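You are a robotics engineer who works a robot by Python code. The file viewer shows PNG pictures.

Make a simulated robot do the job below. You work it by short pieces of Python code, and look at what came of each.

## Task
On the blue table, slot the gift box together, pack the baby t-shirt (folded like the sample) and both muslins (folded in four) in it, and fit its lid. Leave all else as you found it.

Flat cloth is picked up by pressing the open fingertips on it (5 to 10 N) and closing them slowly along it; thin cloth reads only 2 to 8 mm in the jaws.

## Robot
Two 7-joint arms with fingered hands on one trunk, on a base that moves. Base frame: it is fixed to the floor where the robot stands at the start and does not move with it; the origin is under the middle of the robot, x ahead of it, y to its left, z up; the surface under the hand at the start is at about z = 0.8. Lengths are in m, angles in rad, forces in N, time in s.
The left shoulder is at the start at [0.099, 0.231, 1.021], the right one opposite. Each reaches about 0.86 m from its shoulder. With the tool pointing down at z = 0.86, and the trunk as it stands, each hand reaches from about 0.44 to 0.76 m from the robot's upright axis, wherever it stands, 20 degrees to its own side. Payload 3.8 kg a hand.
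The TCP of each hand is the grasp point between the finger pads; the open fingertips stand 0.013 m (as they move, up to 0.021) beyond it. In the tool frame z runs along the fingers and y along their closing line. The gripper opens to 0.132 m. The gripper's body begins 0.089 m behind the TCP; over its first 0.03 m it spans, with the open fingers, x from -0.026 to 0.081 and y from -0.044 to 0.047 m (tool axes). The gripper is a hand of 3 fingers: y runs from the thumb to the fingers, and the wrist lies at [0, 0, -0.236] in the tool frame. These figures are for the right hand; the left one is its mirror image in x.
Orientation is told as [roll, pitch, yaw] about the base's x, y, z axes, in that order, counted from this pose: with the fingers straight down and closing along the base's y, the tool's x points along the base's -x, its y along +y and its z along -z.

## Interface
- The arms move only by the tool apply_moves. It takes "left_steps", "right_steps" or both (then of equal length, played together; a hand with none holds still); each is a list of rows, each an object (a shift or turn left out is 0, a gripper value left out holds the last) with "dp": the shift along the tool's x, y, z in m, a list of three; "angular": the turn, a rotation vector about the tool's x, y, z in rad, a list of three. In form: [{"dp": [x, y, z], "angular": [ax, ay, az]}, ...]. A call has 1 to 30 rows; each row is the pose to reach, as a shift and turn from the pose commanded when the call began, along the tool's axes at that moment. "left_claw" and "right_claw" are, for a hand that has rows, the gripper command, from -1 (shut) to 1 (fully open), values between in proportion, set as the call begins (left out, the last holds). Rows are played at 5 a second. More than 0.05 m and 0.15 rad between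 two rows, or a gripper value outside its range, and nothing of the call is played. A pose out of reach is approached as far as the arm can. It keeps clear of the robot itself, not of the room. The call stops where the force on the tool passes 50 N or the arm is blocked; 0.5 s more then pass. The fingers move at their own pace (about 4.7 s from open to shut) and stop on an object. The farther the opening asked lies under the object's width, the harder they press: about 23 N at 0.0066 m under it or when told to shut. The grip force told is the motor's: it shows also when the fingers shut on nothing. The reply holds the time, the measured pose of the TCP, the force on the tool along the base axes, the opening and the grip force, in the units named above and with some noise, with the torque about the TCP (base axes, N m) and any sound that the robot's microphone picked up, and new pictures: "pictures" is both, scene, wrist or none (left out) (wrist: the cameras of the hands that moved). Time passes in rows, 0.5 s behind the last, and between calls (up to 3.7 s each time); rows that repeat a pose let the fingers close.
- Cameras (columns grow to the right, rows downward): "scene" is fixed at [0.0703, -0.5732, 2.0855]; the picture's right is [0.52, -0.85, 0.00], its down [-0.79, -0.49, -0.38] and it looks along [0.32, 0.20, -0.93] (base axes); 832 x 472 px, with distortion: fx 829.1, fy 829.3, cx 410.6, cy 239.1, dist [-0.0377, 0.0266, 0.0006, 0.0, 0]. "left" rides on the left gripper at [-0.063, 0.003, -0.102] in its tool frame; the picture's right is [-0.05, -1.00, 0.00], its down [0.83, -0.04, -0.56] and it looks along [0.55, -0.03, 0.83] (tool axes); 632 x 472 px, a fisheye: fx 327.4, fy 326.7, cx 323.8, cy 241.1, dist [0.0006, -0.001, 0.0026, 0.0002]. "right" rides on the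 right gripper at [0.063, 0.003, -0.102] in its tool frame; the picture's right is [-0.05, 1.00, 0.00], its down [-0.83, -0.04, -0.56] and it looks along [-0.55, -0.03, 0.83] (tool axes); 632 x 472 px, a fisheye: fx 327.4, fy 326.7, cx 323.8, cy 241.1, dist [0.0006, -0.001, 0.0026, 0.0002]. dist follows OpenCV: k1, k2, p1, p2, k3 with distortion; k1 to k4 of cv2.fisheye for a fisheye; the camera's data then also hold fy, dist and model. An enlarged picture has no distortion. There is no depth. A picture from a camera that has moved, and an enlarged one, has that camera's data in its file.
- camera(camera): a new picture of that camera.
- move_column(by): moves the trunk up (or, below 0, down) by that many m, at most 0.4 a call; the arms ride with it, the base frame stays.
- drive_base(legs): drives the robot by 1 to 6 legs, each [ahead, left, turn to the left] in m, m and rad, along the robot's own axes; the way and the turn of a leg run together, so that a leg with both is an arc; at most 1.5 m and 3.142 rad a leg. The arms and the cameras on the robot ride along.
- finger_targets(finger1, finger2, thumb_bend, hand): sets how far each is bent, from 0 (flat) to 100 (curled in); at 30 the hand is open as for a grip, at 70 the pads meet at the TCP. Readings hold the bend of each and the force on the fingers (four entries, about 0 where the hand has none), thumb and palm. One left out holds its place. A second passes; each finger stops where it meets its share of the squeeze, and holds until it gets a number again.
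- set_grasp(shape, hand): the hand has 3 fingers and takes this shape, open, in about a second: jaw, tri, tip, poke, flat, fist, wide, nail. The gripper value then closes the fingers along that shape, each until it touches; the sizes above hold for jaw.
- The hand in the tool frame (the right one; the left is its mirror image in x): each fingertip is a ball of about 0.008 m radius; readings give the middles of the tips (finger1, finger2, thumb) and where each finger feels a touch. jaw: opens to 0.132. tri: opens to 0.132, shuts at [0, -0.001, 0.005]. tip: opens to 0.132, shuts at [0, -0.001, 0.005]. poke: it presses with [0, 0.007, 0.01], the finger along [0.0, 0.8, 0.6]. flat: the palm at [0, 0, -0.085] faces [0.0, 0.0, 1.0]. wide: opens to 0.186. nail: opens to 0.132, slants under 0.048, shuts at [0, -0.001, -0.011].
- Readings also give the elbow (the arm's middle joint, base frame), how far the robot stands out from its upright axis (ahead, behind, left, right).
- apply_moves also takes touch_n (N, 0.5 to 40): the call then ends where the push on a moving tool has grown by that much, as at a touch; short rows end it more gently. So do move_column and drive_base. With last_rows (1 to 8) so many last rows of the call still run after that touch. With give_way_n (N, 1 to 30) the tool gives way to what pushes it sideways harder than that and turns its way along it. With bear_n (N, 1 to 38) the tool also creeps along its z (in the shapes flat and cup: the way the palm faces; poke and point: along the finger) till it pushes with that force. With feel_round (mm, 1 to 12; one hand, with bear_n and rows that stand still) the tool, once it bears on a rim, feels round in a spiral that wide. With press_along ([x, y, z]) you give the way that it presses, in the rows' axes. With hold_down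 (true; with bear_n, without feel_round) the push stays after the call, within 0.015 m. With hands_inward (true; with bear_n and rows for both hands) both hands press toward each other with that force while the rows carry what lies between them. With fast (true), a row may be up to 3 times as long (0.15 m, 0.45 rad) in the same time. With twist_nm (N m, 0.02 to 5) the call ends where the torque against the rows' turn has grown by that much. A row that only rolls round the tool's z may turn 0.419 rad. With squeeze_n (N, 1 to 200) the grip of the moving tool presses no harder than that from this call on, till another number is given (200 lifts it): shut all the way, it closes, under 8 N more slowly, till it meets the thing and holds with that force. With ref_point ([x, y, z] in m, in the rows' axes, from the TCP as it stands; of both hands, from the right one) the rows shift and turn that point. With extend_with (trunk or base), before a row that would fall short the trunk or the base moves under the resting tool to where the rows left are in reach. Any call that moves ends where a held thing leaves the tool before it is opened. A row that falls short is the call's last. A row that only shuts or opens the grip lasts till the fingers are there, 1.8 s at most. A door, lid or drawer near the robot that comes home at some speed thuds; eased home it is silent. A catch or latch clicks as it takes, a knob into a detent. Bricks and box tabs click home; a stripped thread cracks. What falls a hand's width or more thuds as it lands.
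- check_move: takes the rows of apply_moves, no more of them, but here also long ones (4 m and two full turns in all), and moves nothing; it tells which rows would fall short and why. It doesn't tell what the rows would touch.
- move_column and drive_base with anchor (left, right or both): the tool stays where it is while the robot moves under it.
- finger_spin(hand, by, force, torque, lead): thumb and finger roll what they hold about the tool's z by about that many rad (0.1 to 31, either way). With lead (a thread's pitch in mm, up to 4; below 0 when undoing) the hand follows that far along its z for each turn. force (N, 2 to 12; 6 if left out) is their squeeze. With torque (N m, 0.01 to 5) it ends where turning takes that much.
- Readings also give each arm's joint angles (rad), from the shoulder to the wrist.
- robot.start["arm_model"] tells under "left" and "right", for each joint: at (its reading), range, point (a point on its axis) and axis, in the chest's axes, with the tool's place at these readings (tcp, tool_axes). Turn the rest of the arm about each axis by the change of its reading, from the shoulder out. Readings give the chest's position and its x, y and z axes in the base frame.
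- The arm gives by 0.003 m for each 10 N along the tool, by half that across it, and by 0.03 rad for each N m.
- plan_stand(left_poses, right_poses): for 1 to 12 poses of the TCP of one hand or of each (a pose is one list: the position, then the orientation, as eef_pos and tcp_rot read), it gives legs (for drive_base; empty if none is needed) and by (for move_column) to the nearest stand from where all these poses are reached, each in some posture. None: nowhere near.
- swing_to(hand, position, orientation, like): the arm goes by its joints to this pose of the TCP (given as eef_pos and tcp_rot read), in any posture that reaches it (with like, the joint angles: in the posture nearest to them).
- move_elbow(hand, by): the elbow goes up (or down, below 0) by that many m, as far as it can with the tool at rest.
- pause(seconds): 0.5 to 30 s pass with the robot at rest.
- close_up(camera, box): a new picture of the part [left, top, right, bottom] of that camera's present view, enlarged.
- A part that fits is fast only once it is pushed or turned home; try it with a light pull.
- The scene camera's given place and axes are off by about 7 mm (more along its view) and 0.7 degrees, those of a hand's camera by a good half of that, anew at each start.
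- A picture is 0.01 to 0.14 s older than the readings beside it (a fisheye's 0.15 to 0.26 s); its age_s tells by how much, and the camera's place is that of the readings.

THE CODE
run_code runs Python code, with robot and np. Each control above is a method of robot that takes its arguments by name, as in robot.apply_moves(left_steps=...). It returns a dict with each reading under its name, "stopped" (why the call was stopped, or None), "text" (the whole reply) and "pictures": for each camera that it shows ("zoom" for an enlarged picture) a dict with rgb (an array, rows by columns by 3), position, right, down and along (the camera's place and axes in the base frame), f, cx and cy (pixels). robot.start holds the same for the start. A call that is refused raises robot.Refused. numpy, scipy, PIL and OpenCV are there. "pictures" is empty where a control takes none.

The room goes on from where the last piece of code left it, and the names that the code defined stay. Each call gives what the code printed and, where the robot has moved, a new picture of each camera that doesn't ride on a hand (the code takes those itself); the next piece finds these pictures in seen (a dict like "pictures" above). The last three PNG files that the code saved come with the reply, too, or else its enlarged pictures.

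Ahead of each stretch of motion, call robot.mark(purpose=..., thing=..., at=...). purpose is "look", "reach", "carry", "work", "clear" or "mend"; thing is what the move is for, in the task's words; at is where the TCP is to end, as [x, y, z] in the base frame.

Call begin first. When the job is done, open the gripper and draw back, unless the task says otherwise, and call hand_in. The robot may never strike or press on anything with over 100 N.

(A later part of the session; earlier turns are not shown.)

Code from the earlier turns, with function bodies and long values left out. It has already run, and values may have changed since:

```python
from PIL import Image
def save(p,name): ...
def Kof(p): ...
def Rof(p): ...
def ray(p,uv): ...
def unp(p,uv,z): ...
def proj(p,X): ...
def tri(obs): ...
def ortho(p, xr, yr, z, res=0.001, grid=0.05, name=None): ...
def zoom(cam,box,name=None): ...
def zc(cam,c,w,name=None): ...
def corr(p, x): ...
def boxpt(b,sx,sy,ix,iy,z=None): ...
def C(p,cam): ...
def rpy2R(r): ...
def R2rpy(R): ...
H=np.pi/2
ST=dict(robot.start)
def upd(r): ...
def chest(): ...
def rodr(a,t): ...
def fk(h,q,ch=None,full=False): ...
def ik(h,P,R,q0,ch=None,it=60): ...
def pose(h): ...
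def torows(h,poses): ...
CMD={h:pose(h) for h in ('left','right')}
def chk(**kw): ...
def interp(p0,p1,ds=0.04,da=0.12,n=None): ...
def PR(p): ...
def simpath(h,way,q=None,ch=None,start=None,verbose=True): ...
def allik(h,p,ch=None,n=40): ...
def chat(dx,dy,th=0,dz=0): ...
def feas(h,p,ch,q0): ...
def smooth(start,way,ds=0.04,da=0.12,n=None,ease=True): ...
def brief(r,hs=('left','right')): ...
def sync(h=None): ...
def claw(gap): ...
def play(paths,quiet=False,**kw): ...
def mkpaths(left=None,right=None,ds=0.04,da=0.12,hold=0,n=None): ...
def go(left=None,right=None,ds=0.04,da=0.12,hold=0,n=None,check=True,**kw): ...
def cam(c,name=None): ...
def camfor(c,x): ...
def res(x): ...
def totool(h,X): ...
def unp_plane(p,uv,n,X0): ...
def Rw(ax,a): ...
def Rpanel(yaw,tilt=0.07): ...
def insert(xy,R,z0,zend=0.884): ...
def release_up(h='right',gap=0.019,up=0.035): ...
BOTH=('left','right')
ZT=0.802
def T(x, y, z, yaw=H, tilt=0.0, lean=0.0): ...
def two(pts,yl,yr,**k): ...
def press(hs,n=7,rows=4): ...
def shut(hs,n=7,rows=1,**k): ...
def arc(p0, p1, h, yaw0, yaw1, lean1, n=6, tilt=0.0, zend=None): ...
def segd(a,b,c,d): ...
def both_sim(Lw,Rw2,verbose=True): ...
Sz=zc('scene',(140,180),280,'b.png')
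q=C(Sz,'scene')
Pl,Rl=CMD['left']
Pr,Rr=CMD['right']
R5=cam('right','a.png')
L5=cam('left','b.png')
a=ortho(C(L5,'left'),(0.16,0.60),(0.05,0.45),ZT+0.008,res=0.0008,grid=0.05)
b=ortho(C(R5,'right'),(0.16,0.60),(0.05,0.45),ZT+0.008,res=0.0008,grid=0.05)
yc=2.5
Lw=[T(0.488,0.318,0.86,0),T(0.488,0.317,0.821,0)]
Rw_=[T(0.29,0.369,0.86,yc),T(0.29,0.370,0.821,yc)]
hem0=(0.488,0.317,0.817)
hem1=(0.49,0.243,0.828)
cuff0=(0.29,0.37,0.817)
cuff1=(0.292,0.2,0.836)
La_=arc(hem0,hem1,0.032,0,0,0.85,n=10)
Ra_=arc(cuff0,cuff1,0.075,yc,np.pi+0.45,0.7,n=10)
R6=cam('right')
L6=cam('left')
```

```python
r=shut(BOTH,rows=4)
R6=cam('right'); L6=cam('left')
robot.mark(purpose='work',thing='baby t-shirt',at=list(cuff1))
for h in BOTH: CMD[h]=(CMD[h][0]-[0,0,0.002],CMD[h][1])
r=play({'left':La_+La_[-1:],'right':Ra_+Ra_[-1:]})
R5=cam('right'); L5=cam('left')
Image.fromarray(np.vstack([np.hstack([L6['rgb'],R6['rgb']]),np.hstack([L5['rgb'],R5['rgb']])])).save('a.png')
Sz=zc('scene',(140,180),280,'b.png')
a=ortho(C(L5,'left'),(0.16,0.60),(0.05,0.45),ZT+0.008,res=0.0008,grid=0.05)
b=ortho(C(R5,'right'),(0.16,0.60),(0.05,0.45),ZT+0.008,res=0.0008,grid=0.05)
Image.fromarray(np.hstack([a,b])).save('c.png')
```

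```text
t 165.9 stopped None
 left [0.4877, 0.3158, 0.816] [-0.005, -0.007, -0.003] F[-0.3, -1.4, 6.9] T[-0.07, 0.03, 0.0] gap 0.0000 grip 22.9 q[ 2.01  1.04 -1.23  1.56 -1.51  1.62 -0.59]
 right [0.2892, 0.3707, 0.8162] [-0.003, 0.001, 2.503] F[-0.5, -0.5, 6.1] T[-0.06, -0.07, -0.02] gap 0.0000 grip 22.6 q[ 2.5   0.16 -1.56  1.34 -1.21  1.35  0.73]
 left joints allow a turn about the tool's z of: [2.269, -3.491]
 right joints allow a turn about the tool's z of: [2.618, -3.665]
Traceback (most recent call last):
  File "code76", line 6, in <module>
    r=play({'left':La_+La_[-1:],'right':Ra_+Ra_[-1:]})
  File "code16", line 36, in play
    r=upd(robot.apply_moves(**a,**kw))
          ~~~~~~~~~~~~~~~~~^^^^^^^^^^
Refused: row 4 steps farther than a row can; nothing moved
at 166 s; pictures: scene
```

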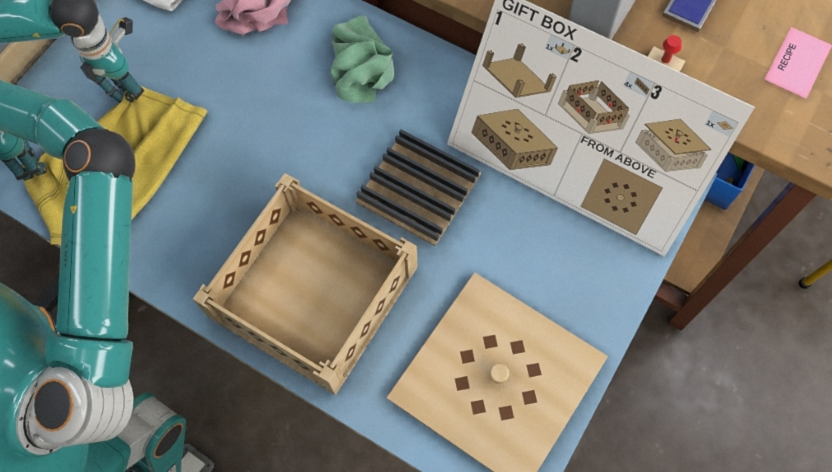

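```python
La_=arc(hem0,hem1,0.032,0,0,0.85,n=14); Ra_=arc(cuff0,cuff1,0.075,yc,np.pi+0.45,0.7,n=14)
r=play({'left':La_+La_[-1:],'right':Ra_+Ra_[-1:]})
R5=cam('right'); L5=cam('left')
Image.fromarray(np.vstack([np.hstack([L6['rgb'],R6['rgb']]),np.hstack([L5['rgb'],R5['rgb']])])).save('a.png')
Sz=zc('scene',(140,180),280,'b.png')
a=ortho(C(L5,'left'),(0.16,0.60),(0.05,0.45),ZT+0.008,res=0.0008,grid=0.05)
b=ortho(C(R5,'right'),(0.16,0.60),(0.05,0.45),ZT+0.008,res=0.0008,grid=0.05)
Image.fromarray(np.hstack([a,b])).save('c.png')
```

```text
t 169.3 stopped None
 left [0.4904, 0.2438, 0.826] [0.859, 0.005, 0.007] F[-0.2, -0.2, 0.5] T[0.0, -0.03, -0.02] gap 0.0000 grip 22.9 q[ 2.38  0.26 -1.96  0.91 -1.43  1.95 -0.59]
 right [0.2927, 0.2, 0.8342] [-0.648, 0.276, -2.785] F[-0.2, 0.0, 0.2] T[-0.03, -0.03, -0.02] gap 0.0000 grip 23.2 q[ 2.    1.13 -1.31  2.31 -1.57  0.8  -0.36]
 left joints allow a turn about the tool's z of: [2.269, -3.665]
 right joints allow a turn about the tool's z of: [3.316, -2.618]
at 169 s; pictures: scene, a.png, b.png, c.png
```

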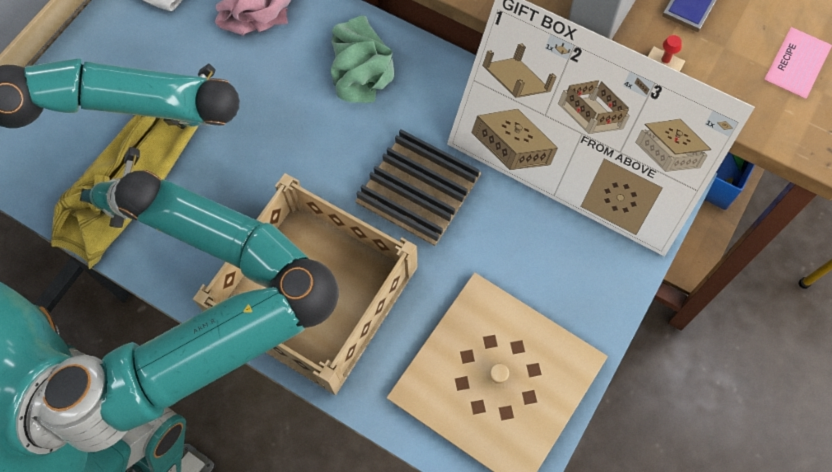

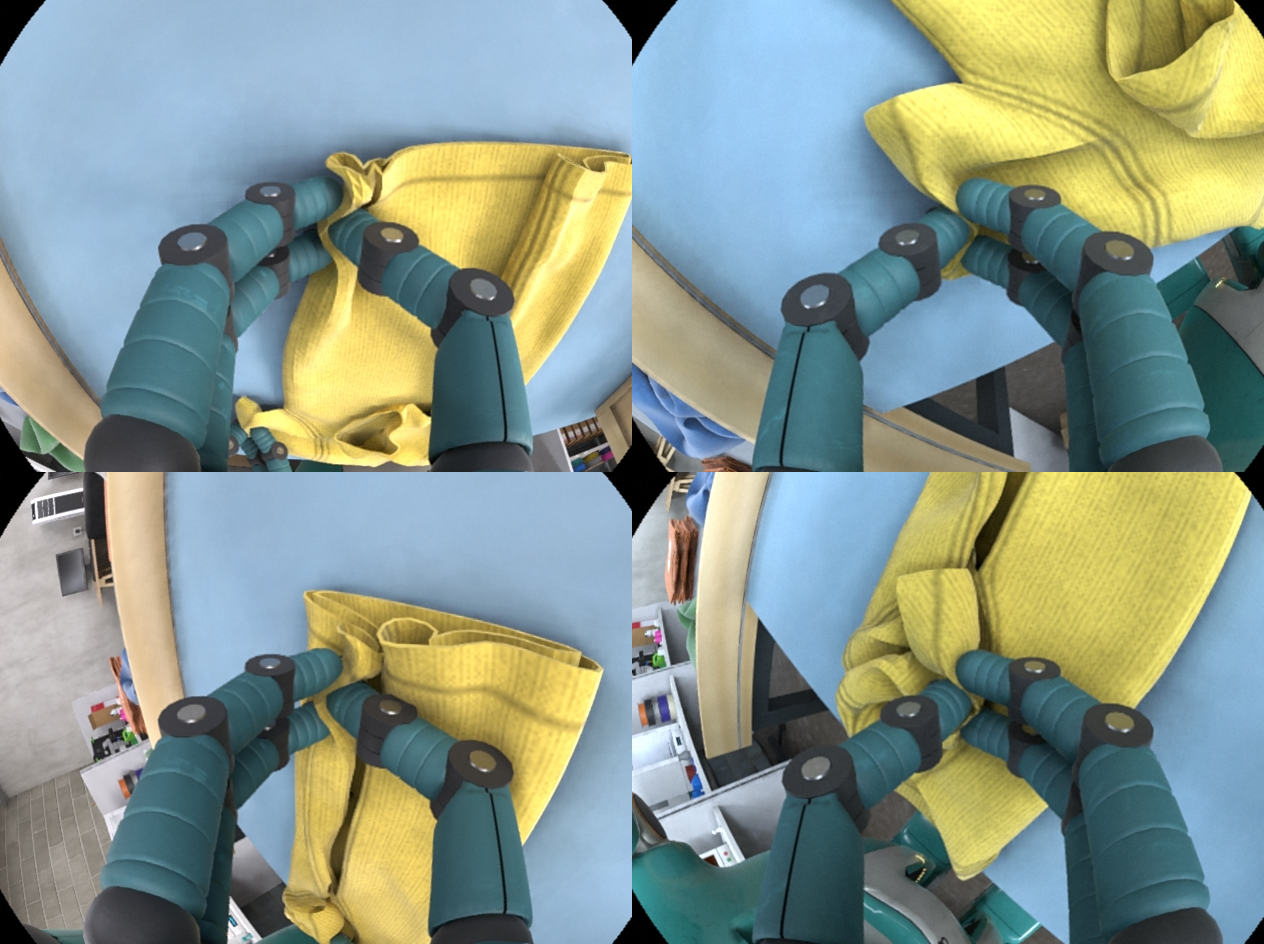

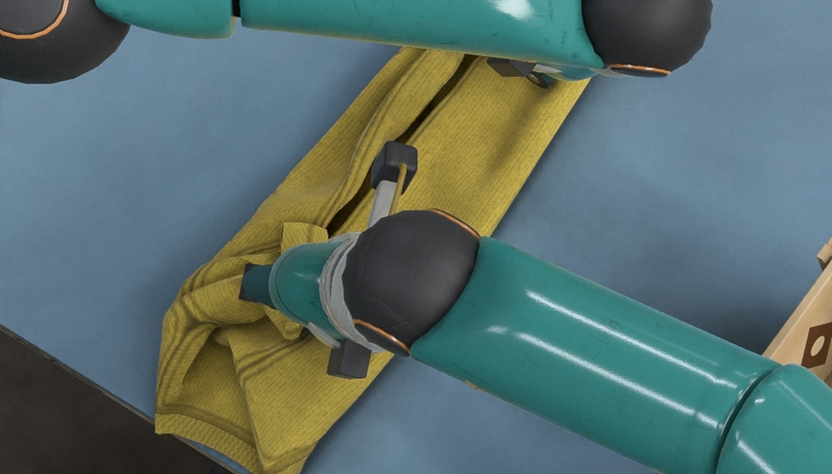

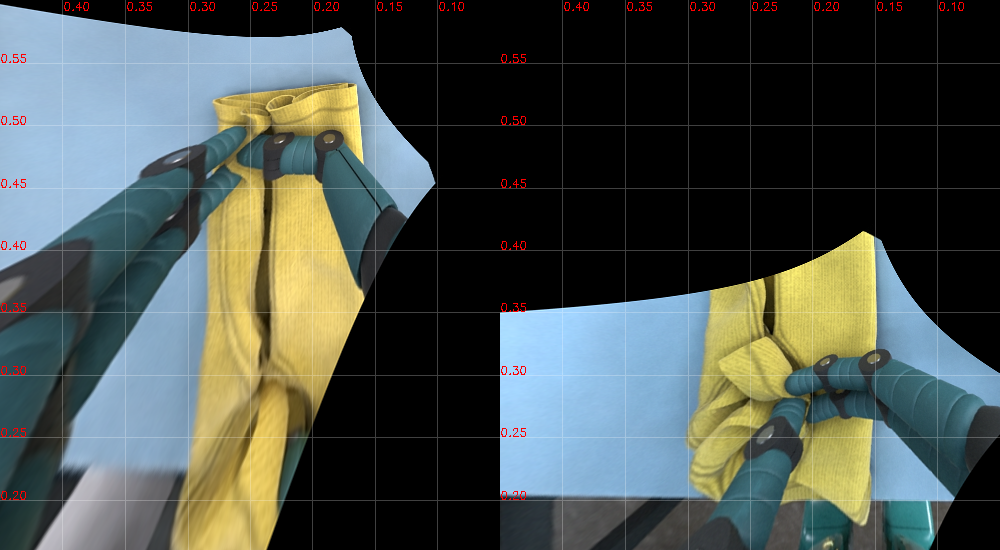

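```python
sync()
robot.mark(purpose='clear',thing='baby t-shirt',at=[0.34,0.02,0.95])
Pl,Rl=CMD['left']; Pr,Rr=CMD['right']
r=play({'left':[(Pl+[0,0,0.0025*i],Rl) for i in (1,2,3)],'right':[(Pr+[0,-0.004*i,0.0013*i],Rr) for i in (1,2,3)]},left_claw=claw(0.026),right_claw=claw(0.026),quiet=True)
Lw=[T(0.49,0.225,0.836,0,0,0.55),T(0.492,0.212,0.855,0.1,0,0.35),T(0.505,0.215,0.89,0.8,-0.05,0.1),T(0.51,0.222,0.89,H,-0.2,0)]
Rw_=[T(0.293,0.168,0.838,np.pi+0.4,0,0.45),T(0.295,0.14,0.845,np.pi+0.3,0,0.25),T(0.31,0.06,0.92,np.pi-0.3,0,0.05),T(0.34,0.0,0.96,2.2,0,0)]
both_sim(Lw,Rw_)
r=go(left=Lw,right=Rw_,ds=0.025,da=0.13,hold=1)
R5=cam('right','a.png'); L5=cam('left','b.png'); Sz=zc('scene',(140,180),280)
a=ortho(C(L5,'left'),(0.16,0.60),(0.08,0.36),ZT+0.012,res=0.0007,grid=0.05)
b=ortho(C(R5,'right'),(0.16,0.60),(0.08,0.36),ZT+0.012,res=0.0007,grid=0.05)
c=ortho(C(Sz,'scene'),(0.16,0.60),(0.08,0.36),ZT+0.012,res=0.0007,grid=0.05)
Image.fromarray(np.hstack([a,b,c])).save('c.png')
```

```text
L [0.49  0.225 0.836] [ 1.1   1.79 -0.52] 0.000 R [0.293 0.168 0.838] [ 2.28  1.05 -0.3 ] 0.000 gap 0.177
L [0.492 0.212 0.855] [ 1.17  1.73 -0.42] 0.000 R [0.295 0.14  0.845] [ 2.23  1.24 -0.2 ] 0.000 gap 0.190
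L [0.505 0.215 0.89 ] [1.14 1.67 0.17] 0.000 R [0.31 0.06 0.92] [2.15 1.53 0.21] 0.000 gap 0.249
L [0.51  0.222 0.89 ] [0.93 1.71 0.77] 0.000 R [ 0.34 -0.    0.96] [2.03 1.66 0.63] 0.000 gap 0.299
every row is in reach
t 174.5 stopped None
 left [0.5104, 0.2226, 0.8899] [0.199, 0.005, 1.571] F[0.1, -0.3, -0.1] T[0.05, 0.04, -0.01] gap 0.0254 grip 0.1 q[ 2.48  0.64 -1.84  0.93 -0.88  1.64  0.72]
 right [0.3391, -0.0008, 0.9595] [-0.007, -0.003, 2.196] F[0.0, 0.3, 0.2] T[-0.06, 0.0, -0.01] gap 0.0264 grip 0.0 q[ 2.52  1.34 -1.44  2.04 -1.06  1.65  0.64]
 left joints allow a turn about the tool's z of: [3.84, -2.443]
 right joints allow a turn about the tool's z of: [2.443, -3.665]
at 175 s; pictures: scene, a.png, b.png, c.png
```

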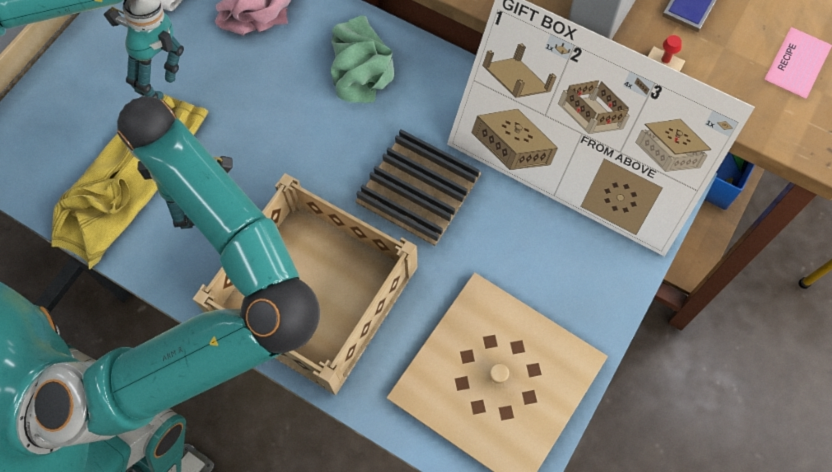

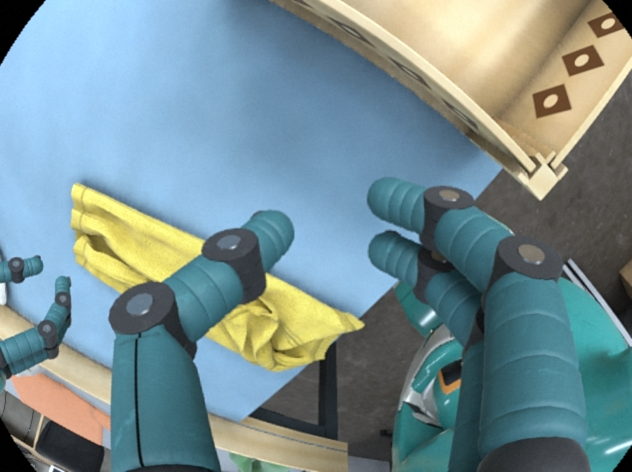

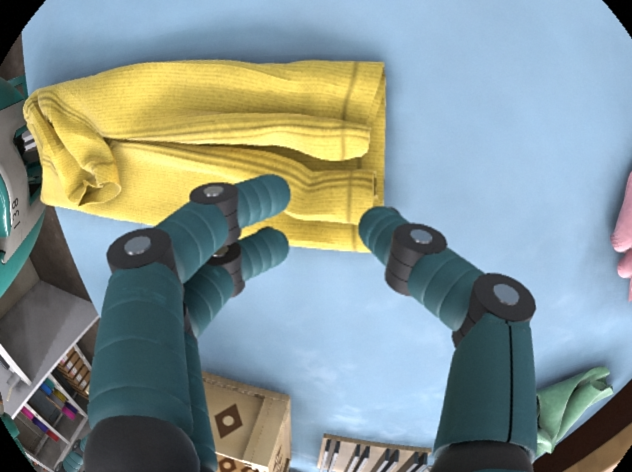

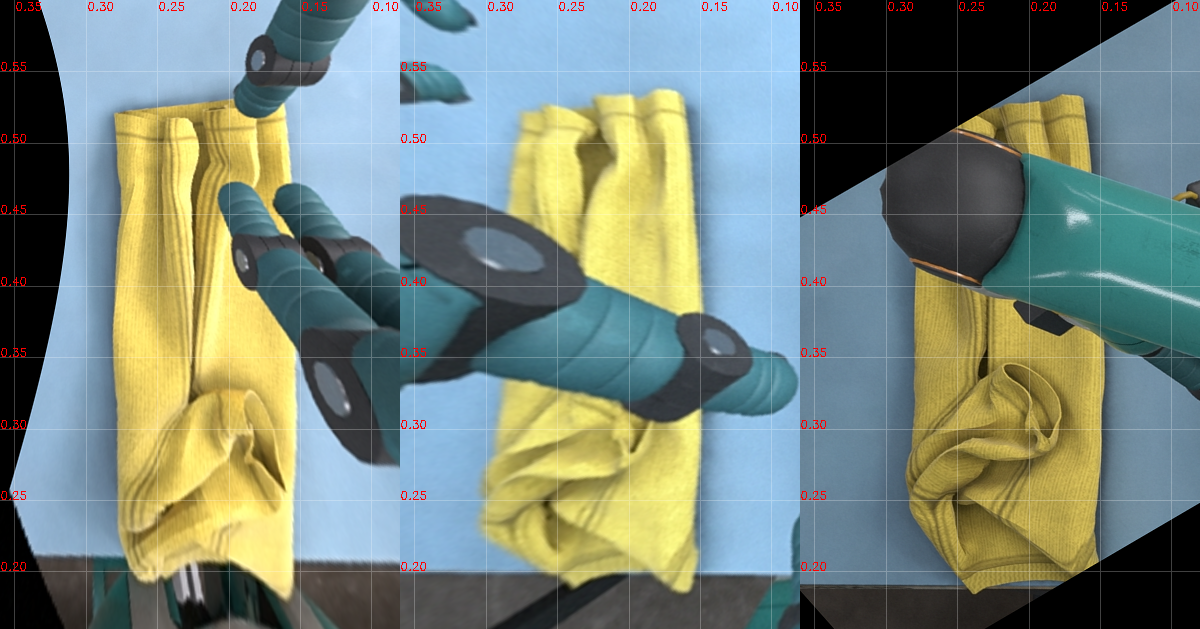

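```python
sync()
yh=H+0.1
robot.mark(purpose='reach',thing='baby t-shirt',at=[0.512,0.223,0.818])
r=go(left=[T(0.513,0.2235,0.85,yh,-0.17),T(0.513,0.2235,0.825,yh,-0.17)],ds=0.025,left_claw=claw(0.036))
sync(); press(('left',))
L6=cam('left'); r=shut(('left',),rows=4)
L5=cam('left'); Ra=zc('right',(85,225),110,'b.png')
Image.fromarray(np.hstack([L6['rgb'],L5['rgb']])).save('a.png')
```

```text
t 175.9 stopped None
 left [0.5126, 0.2234, 0.8252] [0.171, -0.018, 1.667] F[-0.1, -0.2, 0.1] T[0.03, 0.0, 0.0] gap 0.0350 grip 0.0 q[ 2.42  0.65 -1.91  1.03 -0.91  1.48  0.84]
 left joints allow a turn about the tool's z of: [3.84, -2.443]
t 177.0 stopped None
 left [0.5118, 0.2231, 0.8195] [0.164, -0.014, 1.667] F[1.6, -0.5, 6.6] T[-0.01, -0.2, -0.01] gap 0.0363 grip 0.1 q[ 2.41  0.66 -1.91  1.05 -0.92  1.45  0.85]
 left joints allow a turn about the tool's z of: [3.84, -2.443]
t 179.7 stopped None
 left [0.5103, 0.2227, 0.8174] [0.173, -0.017, 1.667] F[-1.2, -0.4, 6.7] T[0.09, 0.08, 0.02] gap 0.0000 grip 22.9 q[ 2.41  0.65 -1.91  1.05 -0.91  1.46  0.84]
 left joints allow a turn about the tool's z of: [3.84, -2.443]
at 180 s; pictures: scene, b.png, a.png
```

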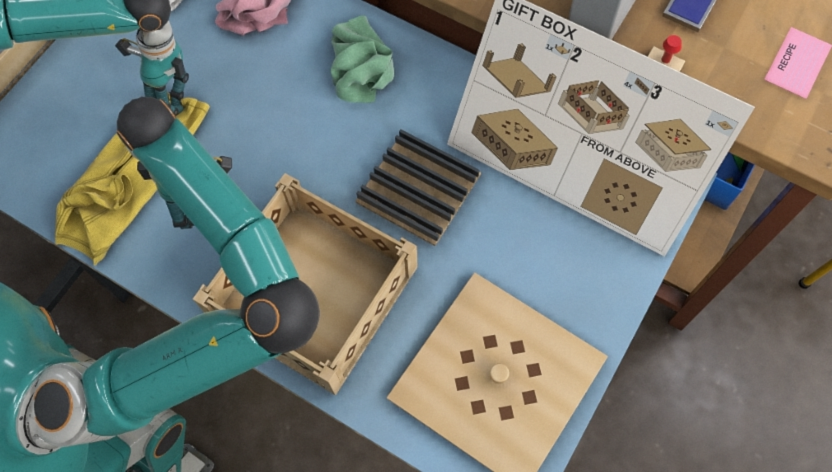

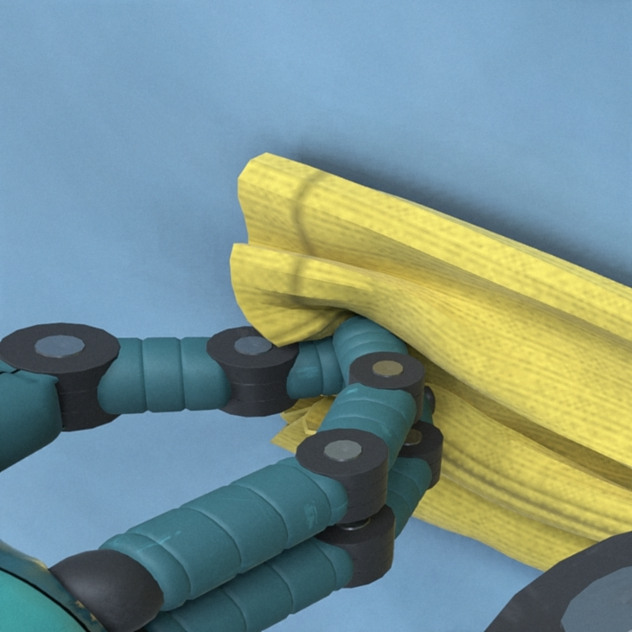

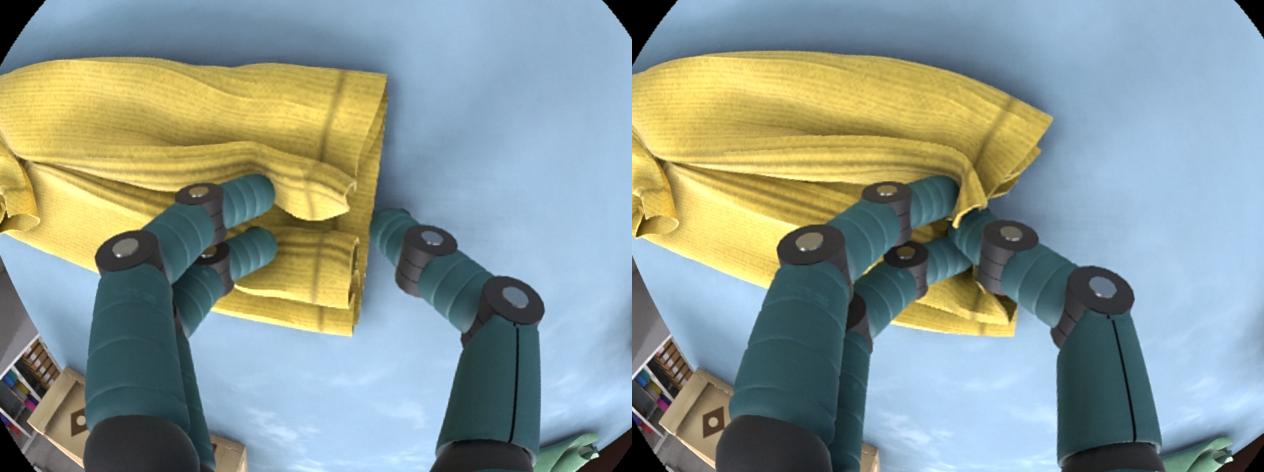

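```python
robot.mark(purpose='work',thing='baby t-shirt',at=[0.555,0.222,0.85])
CMD['left']=(CMD['left'][0]-[0,0,0.002],CMD['left'][1])
r=go(left=[T(0.525,0.2225,0.832,yh,-0.05),T(0.552,0.222,0.85,yh-0.05,0.1)],ds=0.015,hold=1)
L5=cam('left','a.png'); Ra=zc('right',(110,235),170,'b.png'); Sz=zc('scene',(140,170),280,'c.png')
```

```text
t 181.5 stopped None
 left [0.5523, 0.2227, 0.8484] [-0.105, 0.003, 1.622] F[-0.1, -0.3, -0.6] T[0.05, 0.0, 0.0] gap 0.0000 grip 22.8 q[ 2.5   0.71 -1.93  1.18 -1.08  1.27  0.9 ]
 left joints allow a turn about the tool's z of: [3.84, -2.269]
at 182 s; pictures: scene, a.png, b.png, c.png
```

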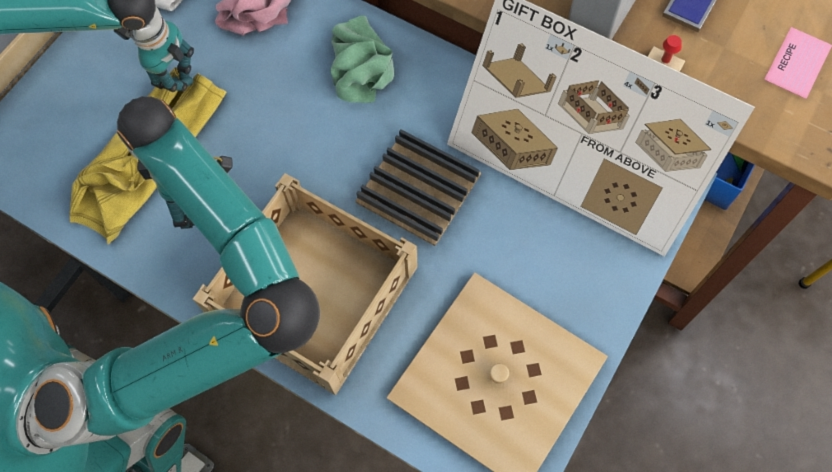

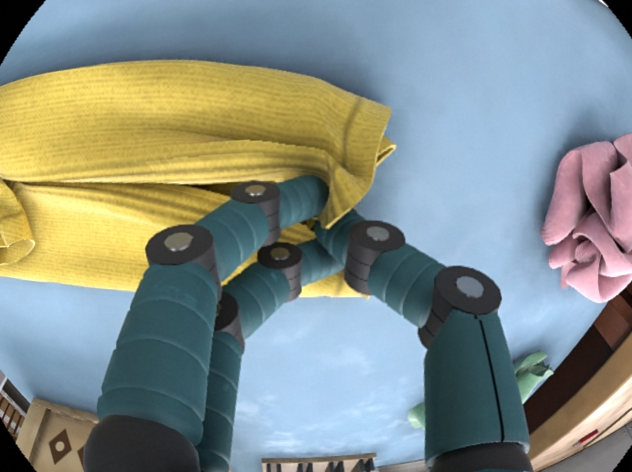

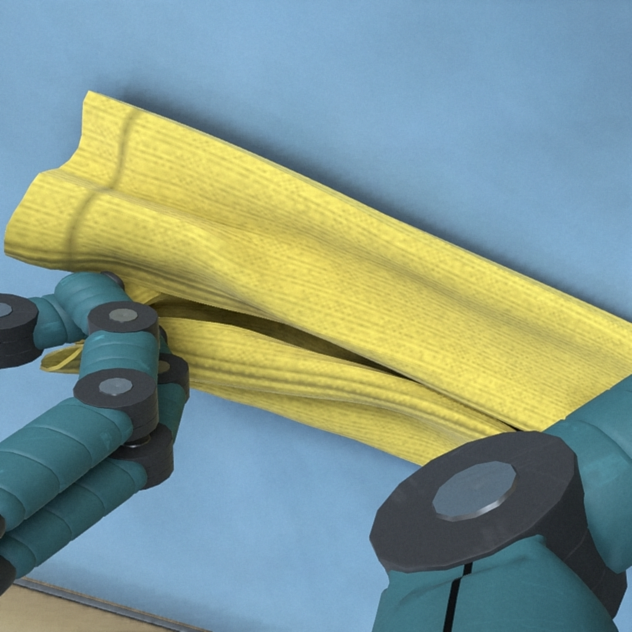

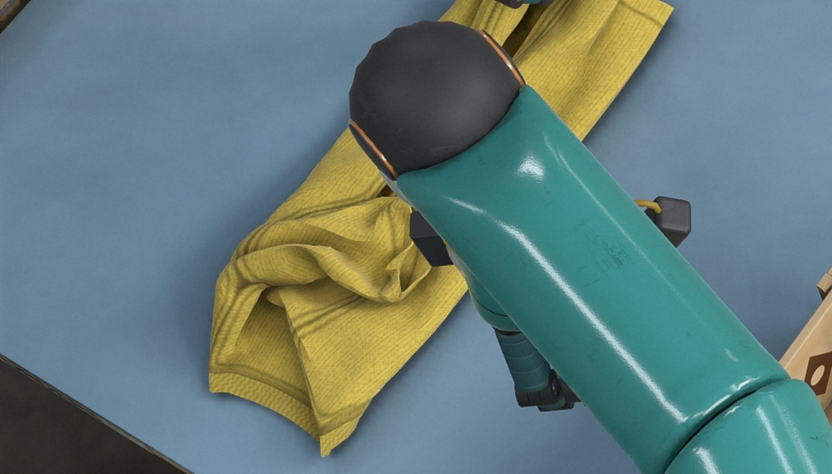

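```python
print('right corner',tri([(C(Ra,'right'),(90,91)),(C(Sz,'scene'),(675,8)),(C(L5,'left'),(368,296))]))
print('neck',unp(C(Sz,'scene'),[(210,391),(323,456)],ZT+0.004))
La=zc('left',(345,220),150,'a.png'); Sy=zc('scene',(190,90),139,'b.png')
```

```text
right corner (array([0.5843, 0.1577, 0.8151]), [0.0017871643872820974, 0.0018000031221384533, 0.0033916969247780875])
neck [[0.2362 0.2458 0.806 ]
 [0.2375 0.1623 0.806 ]]
at 182 s; pictures: a.png, b.png
```

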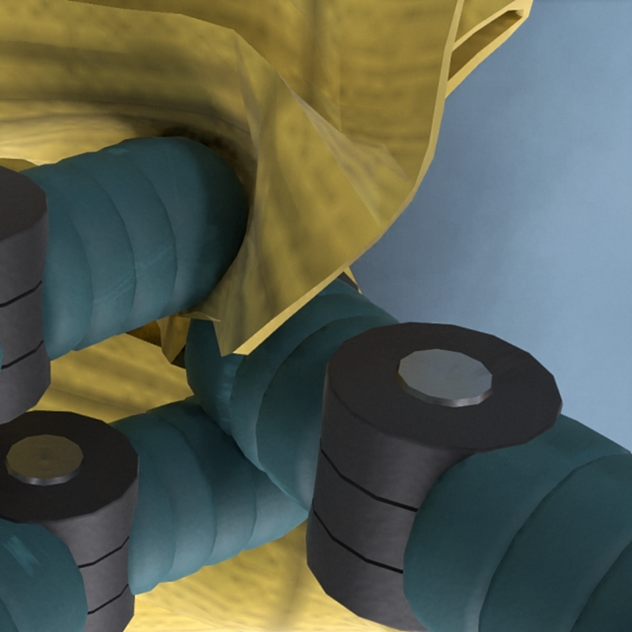

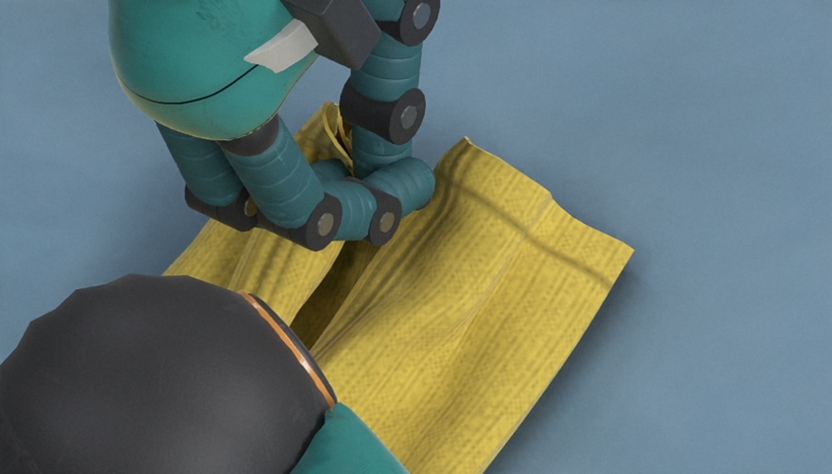

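```python
sync()
robot.mark(purpose='work',thing='baby t-shirt',at=[0.278,0.216,0.845])
Lw=[T(0.525,0.221,0.89,H+0.03,0.15),T(0.47,0.22,0.925,H,0.2),T(0.41,0.219,0.935,H,0.3)]
r=go(left=Lw,ds=0.022,hold=1)
L5=cam('left','a.png'); R5=cam('right','b.png'); Sz=zc('scene',(140,170),280,'c.png')
```

```text
t 183.9 stopped None
 left [0.4101, 0.2199, 0.9347] [-0.3, 0.003, 1.569] F[0.2, 0.0, -0.4] T[0.02, 0.01, 0.0] gap 0.0000 grip 22.8 q[ 2.7   1.02 -1.71  1.95 -1.33  1.34  1.43]
 left joints allow a turn about the tool's z of: [4.363, -1.571]
at 184 s; pictures: scene, a.png, b.png, c.png
```

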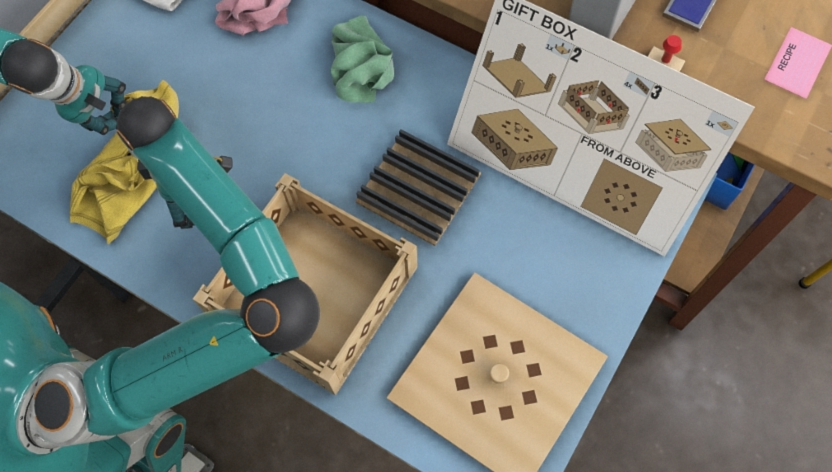

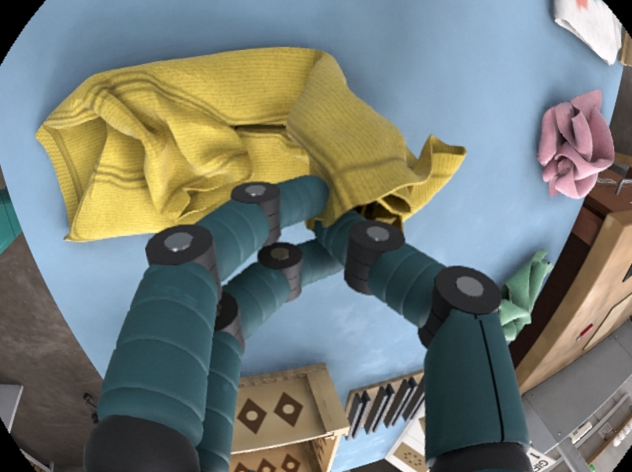

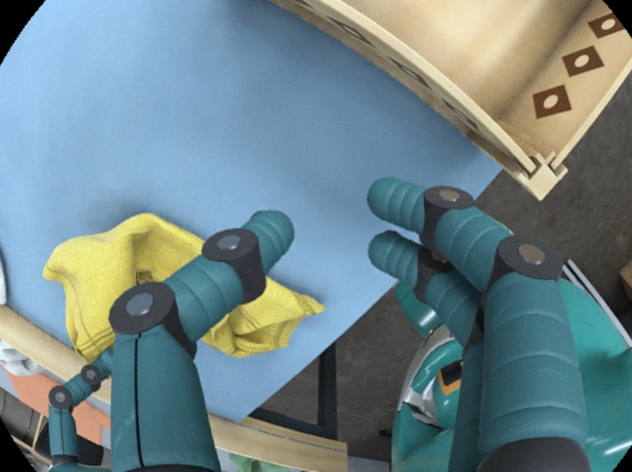

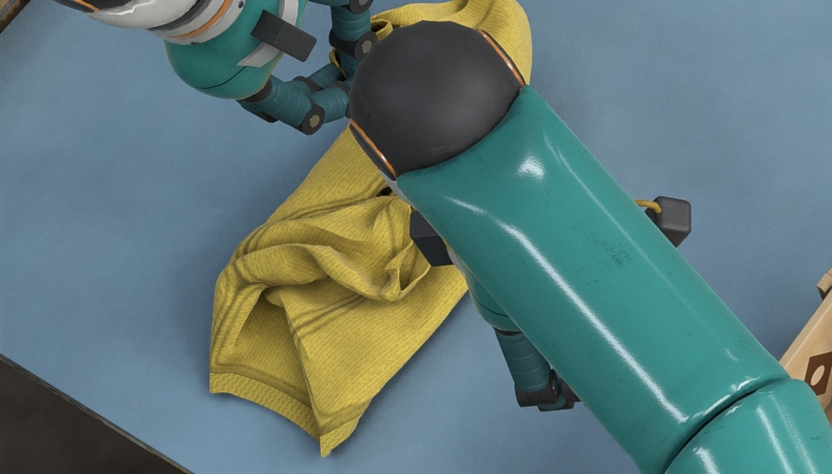

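```python
La=zc('left',(390,150),200,'a.png'); Ra=zc('right',(100,285),130,'b.png'); Sy=zc('scene',(150,100),139,'c.png')
```

```text
at 184 s; pictures: a.png, b.png, c.png
```

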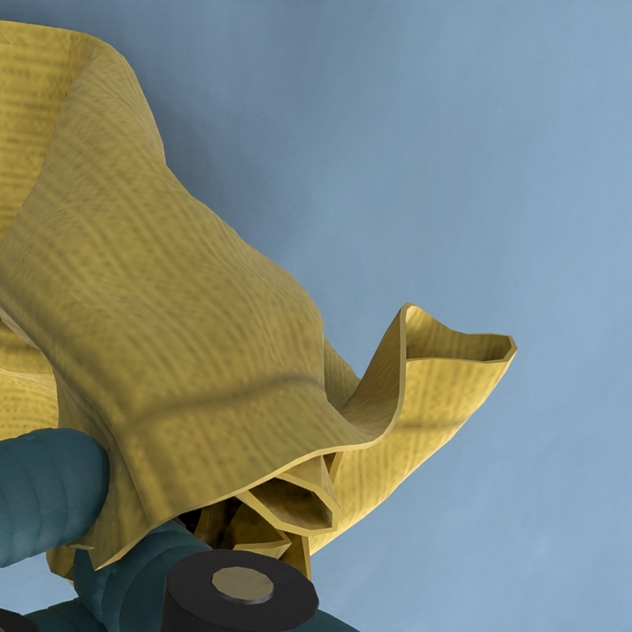

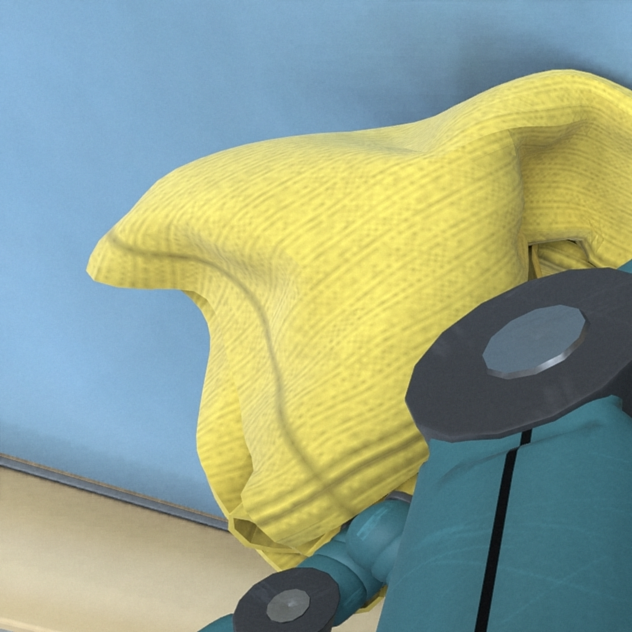

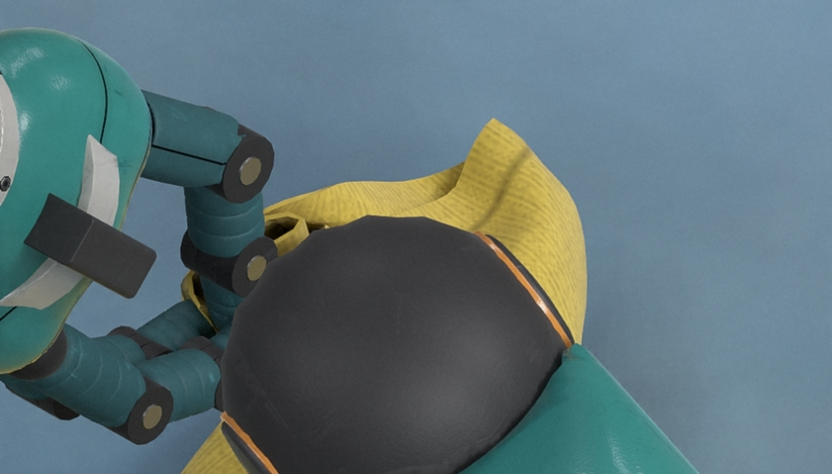

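```python
sync()
Lw=[T(0.35,0.218,0.922,H,0.3),T(0.30,0.218,0.885,H,0.25),T(0.275,0.218,0.848,H,0.15)]
simpath('left',Lw)
r=go(left=Lw,ds=0.02,hold=1)
L5=cam('left','a.png'); Ra=zc('right',(230,300),230,'b.png'); Sz=zc('scene',(110,170),200,'c.png')
```

```text
[0.35  0.218 0.922] [ 2.72  1.04 -1.66  2.16 -1.33  1.34  1.63] err 0.0000 max 0.0000 elbow [0.25 0.51 1.2 ]
[0.3   0.218 0.885] [ 2.71  1.02 -1.68  2.31 -1.35  1.28  1.79] err 0.0000 max 0.0000 elbow [0.26 0.5  1.2 ]
[0.275 0.218 0.848] [ 2.67  0.98 -1.75  2.35 -1.34  1.19  1.82] err 0.0000 max 0.0000 elbow [0.27 0.49 1.19]
t 187.0 stopped None
 left [0.2745, 0.2165, 0.8488] [-0.148, -0.003, 1.569] F[0.4, -0.1, -0.1] T[0.03, 0.03, 0.01] gap 0.0000 grip 22.9 q[ 2.52  0.99 -1.58  2.35 -1.38  1.32  1.85]
 left joints allow a turn about the tool's z of: [4.887, -1.222]
at 187 s; pictures: scene, a.png, b.png, c.png
```

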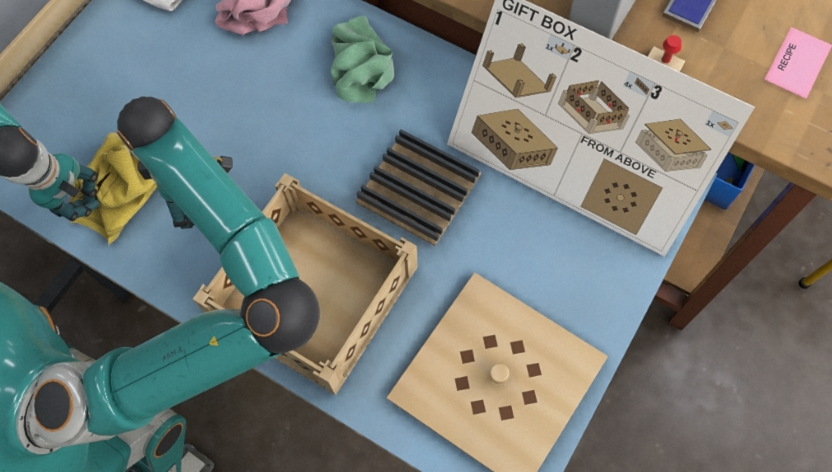

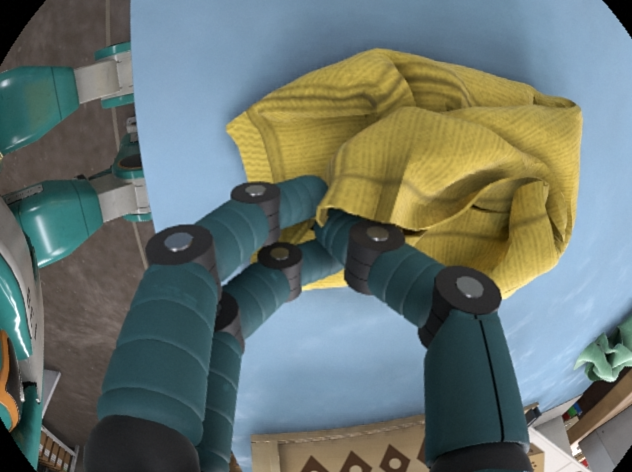

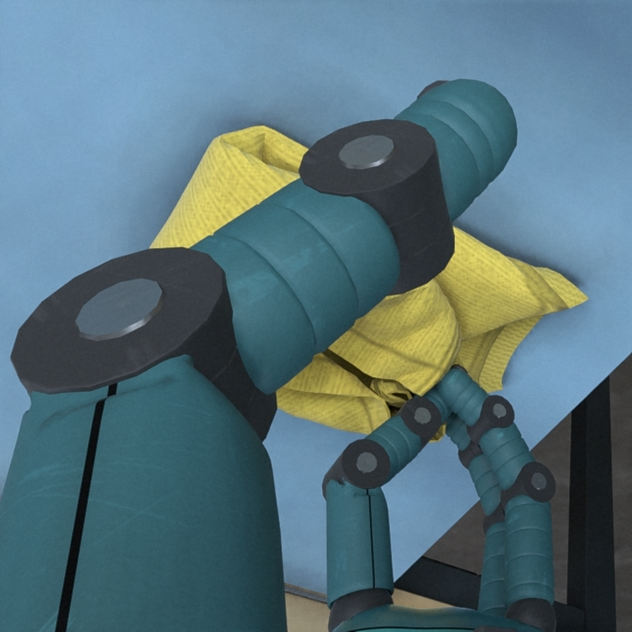

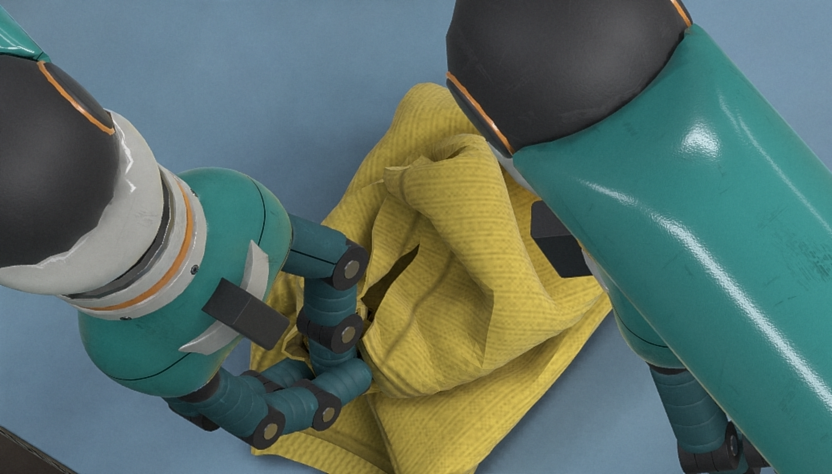

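```python
sync()
robot.mark(purpose='clear',thing='baby t-shirt',at=[0.31,0.27,0.96])
r=play({'left':[CMD['left']]*3},left_claw=claw(0.03),quiet=True)
r=go(left=[T(0.268,0.217,0.875,H,0.1),T(0.28,0.235,0.93,H,0.0),T(0.31,0.27,0.96,H,0.0)],ds=0.03,hold=1)
L5=cam('left','a.png'); La=zc('left',(330,170),280,'b.png'); Sz=zc('scene',(115,180),170,'c.png')
```

```text
t 190.3 stopped None
 left [0.3099, 0.2709, 0.9595] [0.0, 0.007, 1.571] F[-0.1, -0.1, -0.1] T[0.03, -0.01, -0.01] gap 0.0307 grip 0.1 q[ 2.61  1.21 -1.47  2.08 -1.01  1.58  1.41]
 left joints allow a turn about the tool's z of: [4.538, -1.745]
at 190 s; pictures: scene, a.png, b.png, c.png
```

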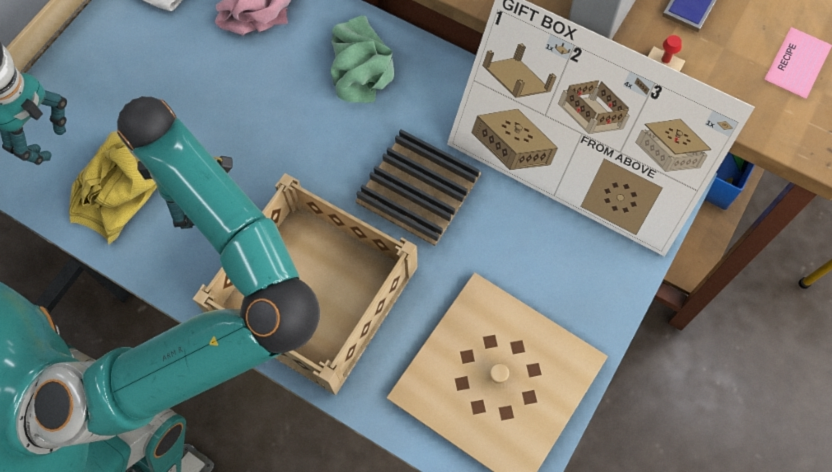

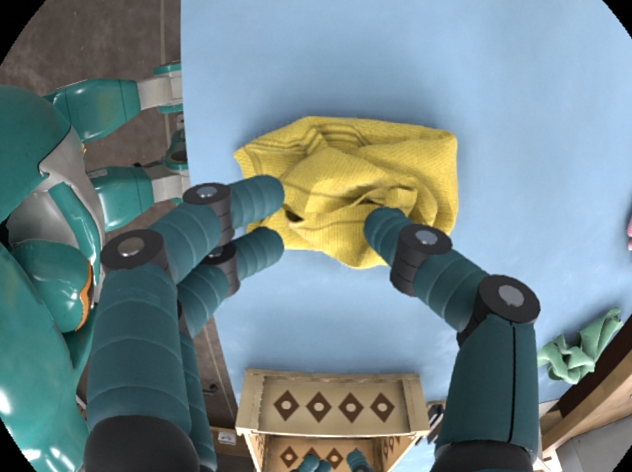

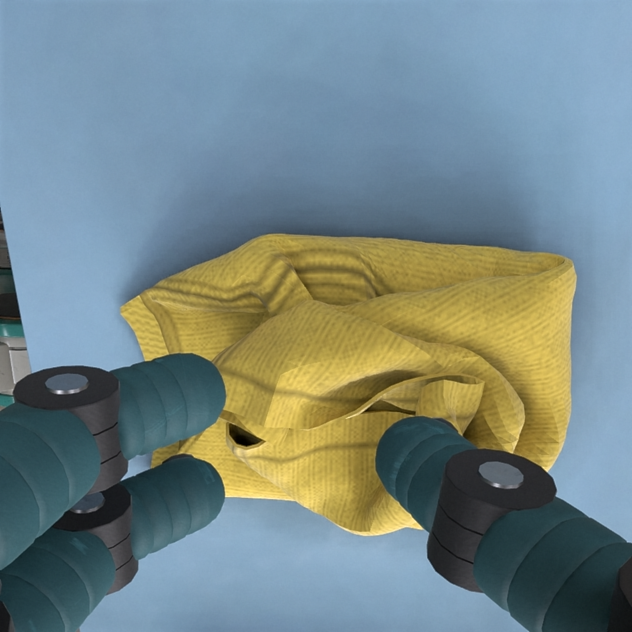

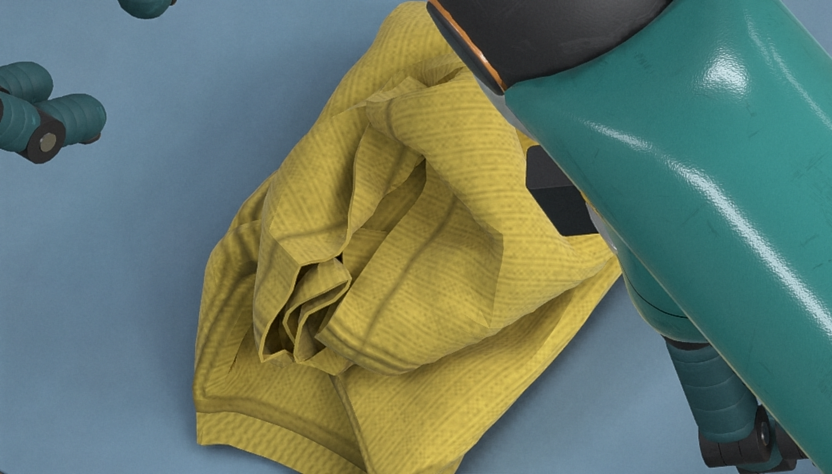

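```python
Lb=zc('left',(385,205),100,'a.png'); Sy=zc('scene',(112,165),139,'b.png'); Ra=zc('right',(230,300),180,'c.png')
for uv in [(485,383),(425,378)]:
    for z in (0.83,0.84,0.85,0.86):
        X=unp(C(La,'left'),[uv],z); print(uv,X,proj(C(Sy,'scene'),X))
```

```text
(485, 383) [[0.387 0.23  0.83 ]] [[501.9944 163.5076]]
(485, 383) [[0.3835 0.2345 0.84  ]] [[471.0848 149.8574]]
(485, 383) [[0.3799 0.239  0.85  ]] [[439.7666 136.0268]]
(485, 383) [[0.3763 0.2434 0.86  ]] [[408.0315 122.0121]]
(425, 378) [[0.362  0.2308 0.83  ]] [[447.446  226.9174]]
(425, 378) [[0.3596 0.2353 0.84  ]] [[418.3901 210.8566]]
(425, 378) [[0.3571 0.2397 0.85  ]] [[388.9617 194.5899]]
(425, 378) [[0.3546 0.2442 0.86  ]] [[359.1536 178.1133]]
at 190 s; pictures: a.png, b.png, c.png
```

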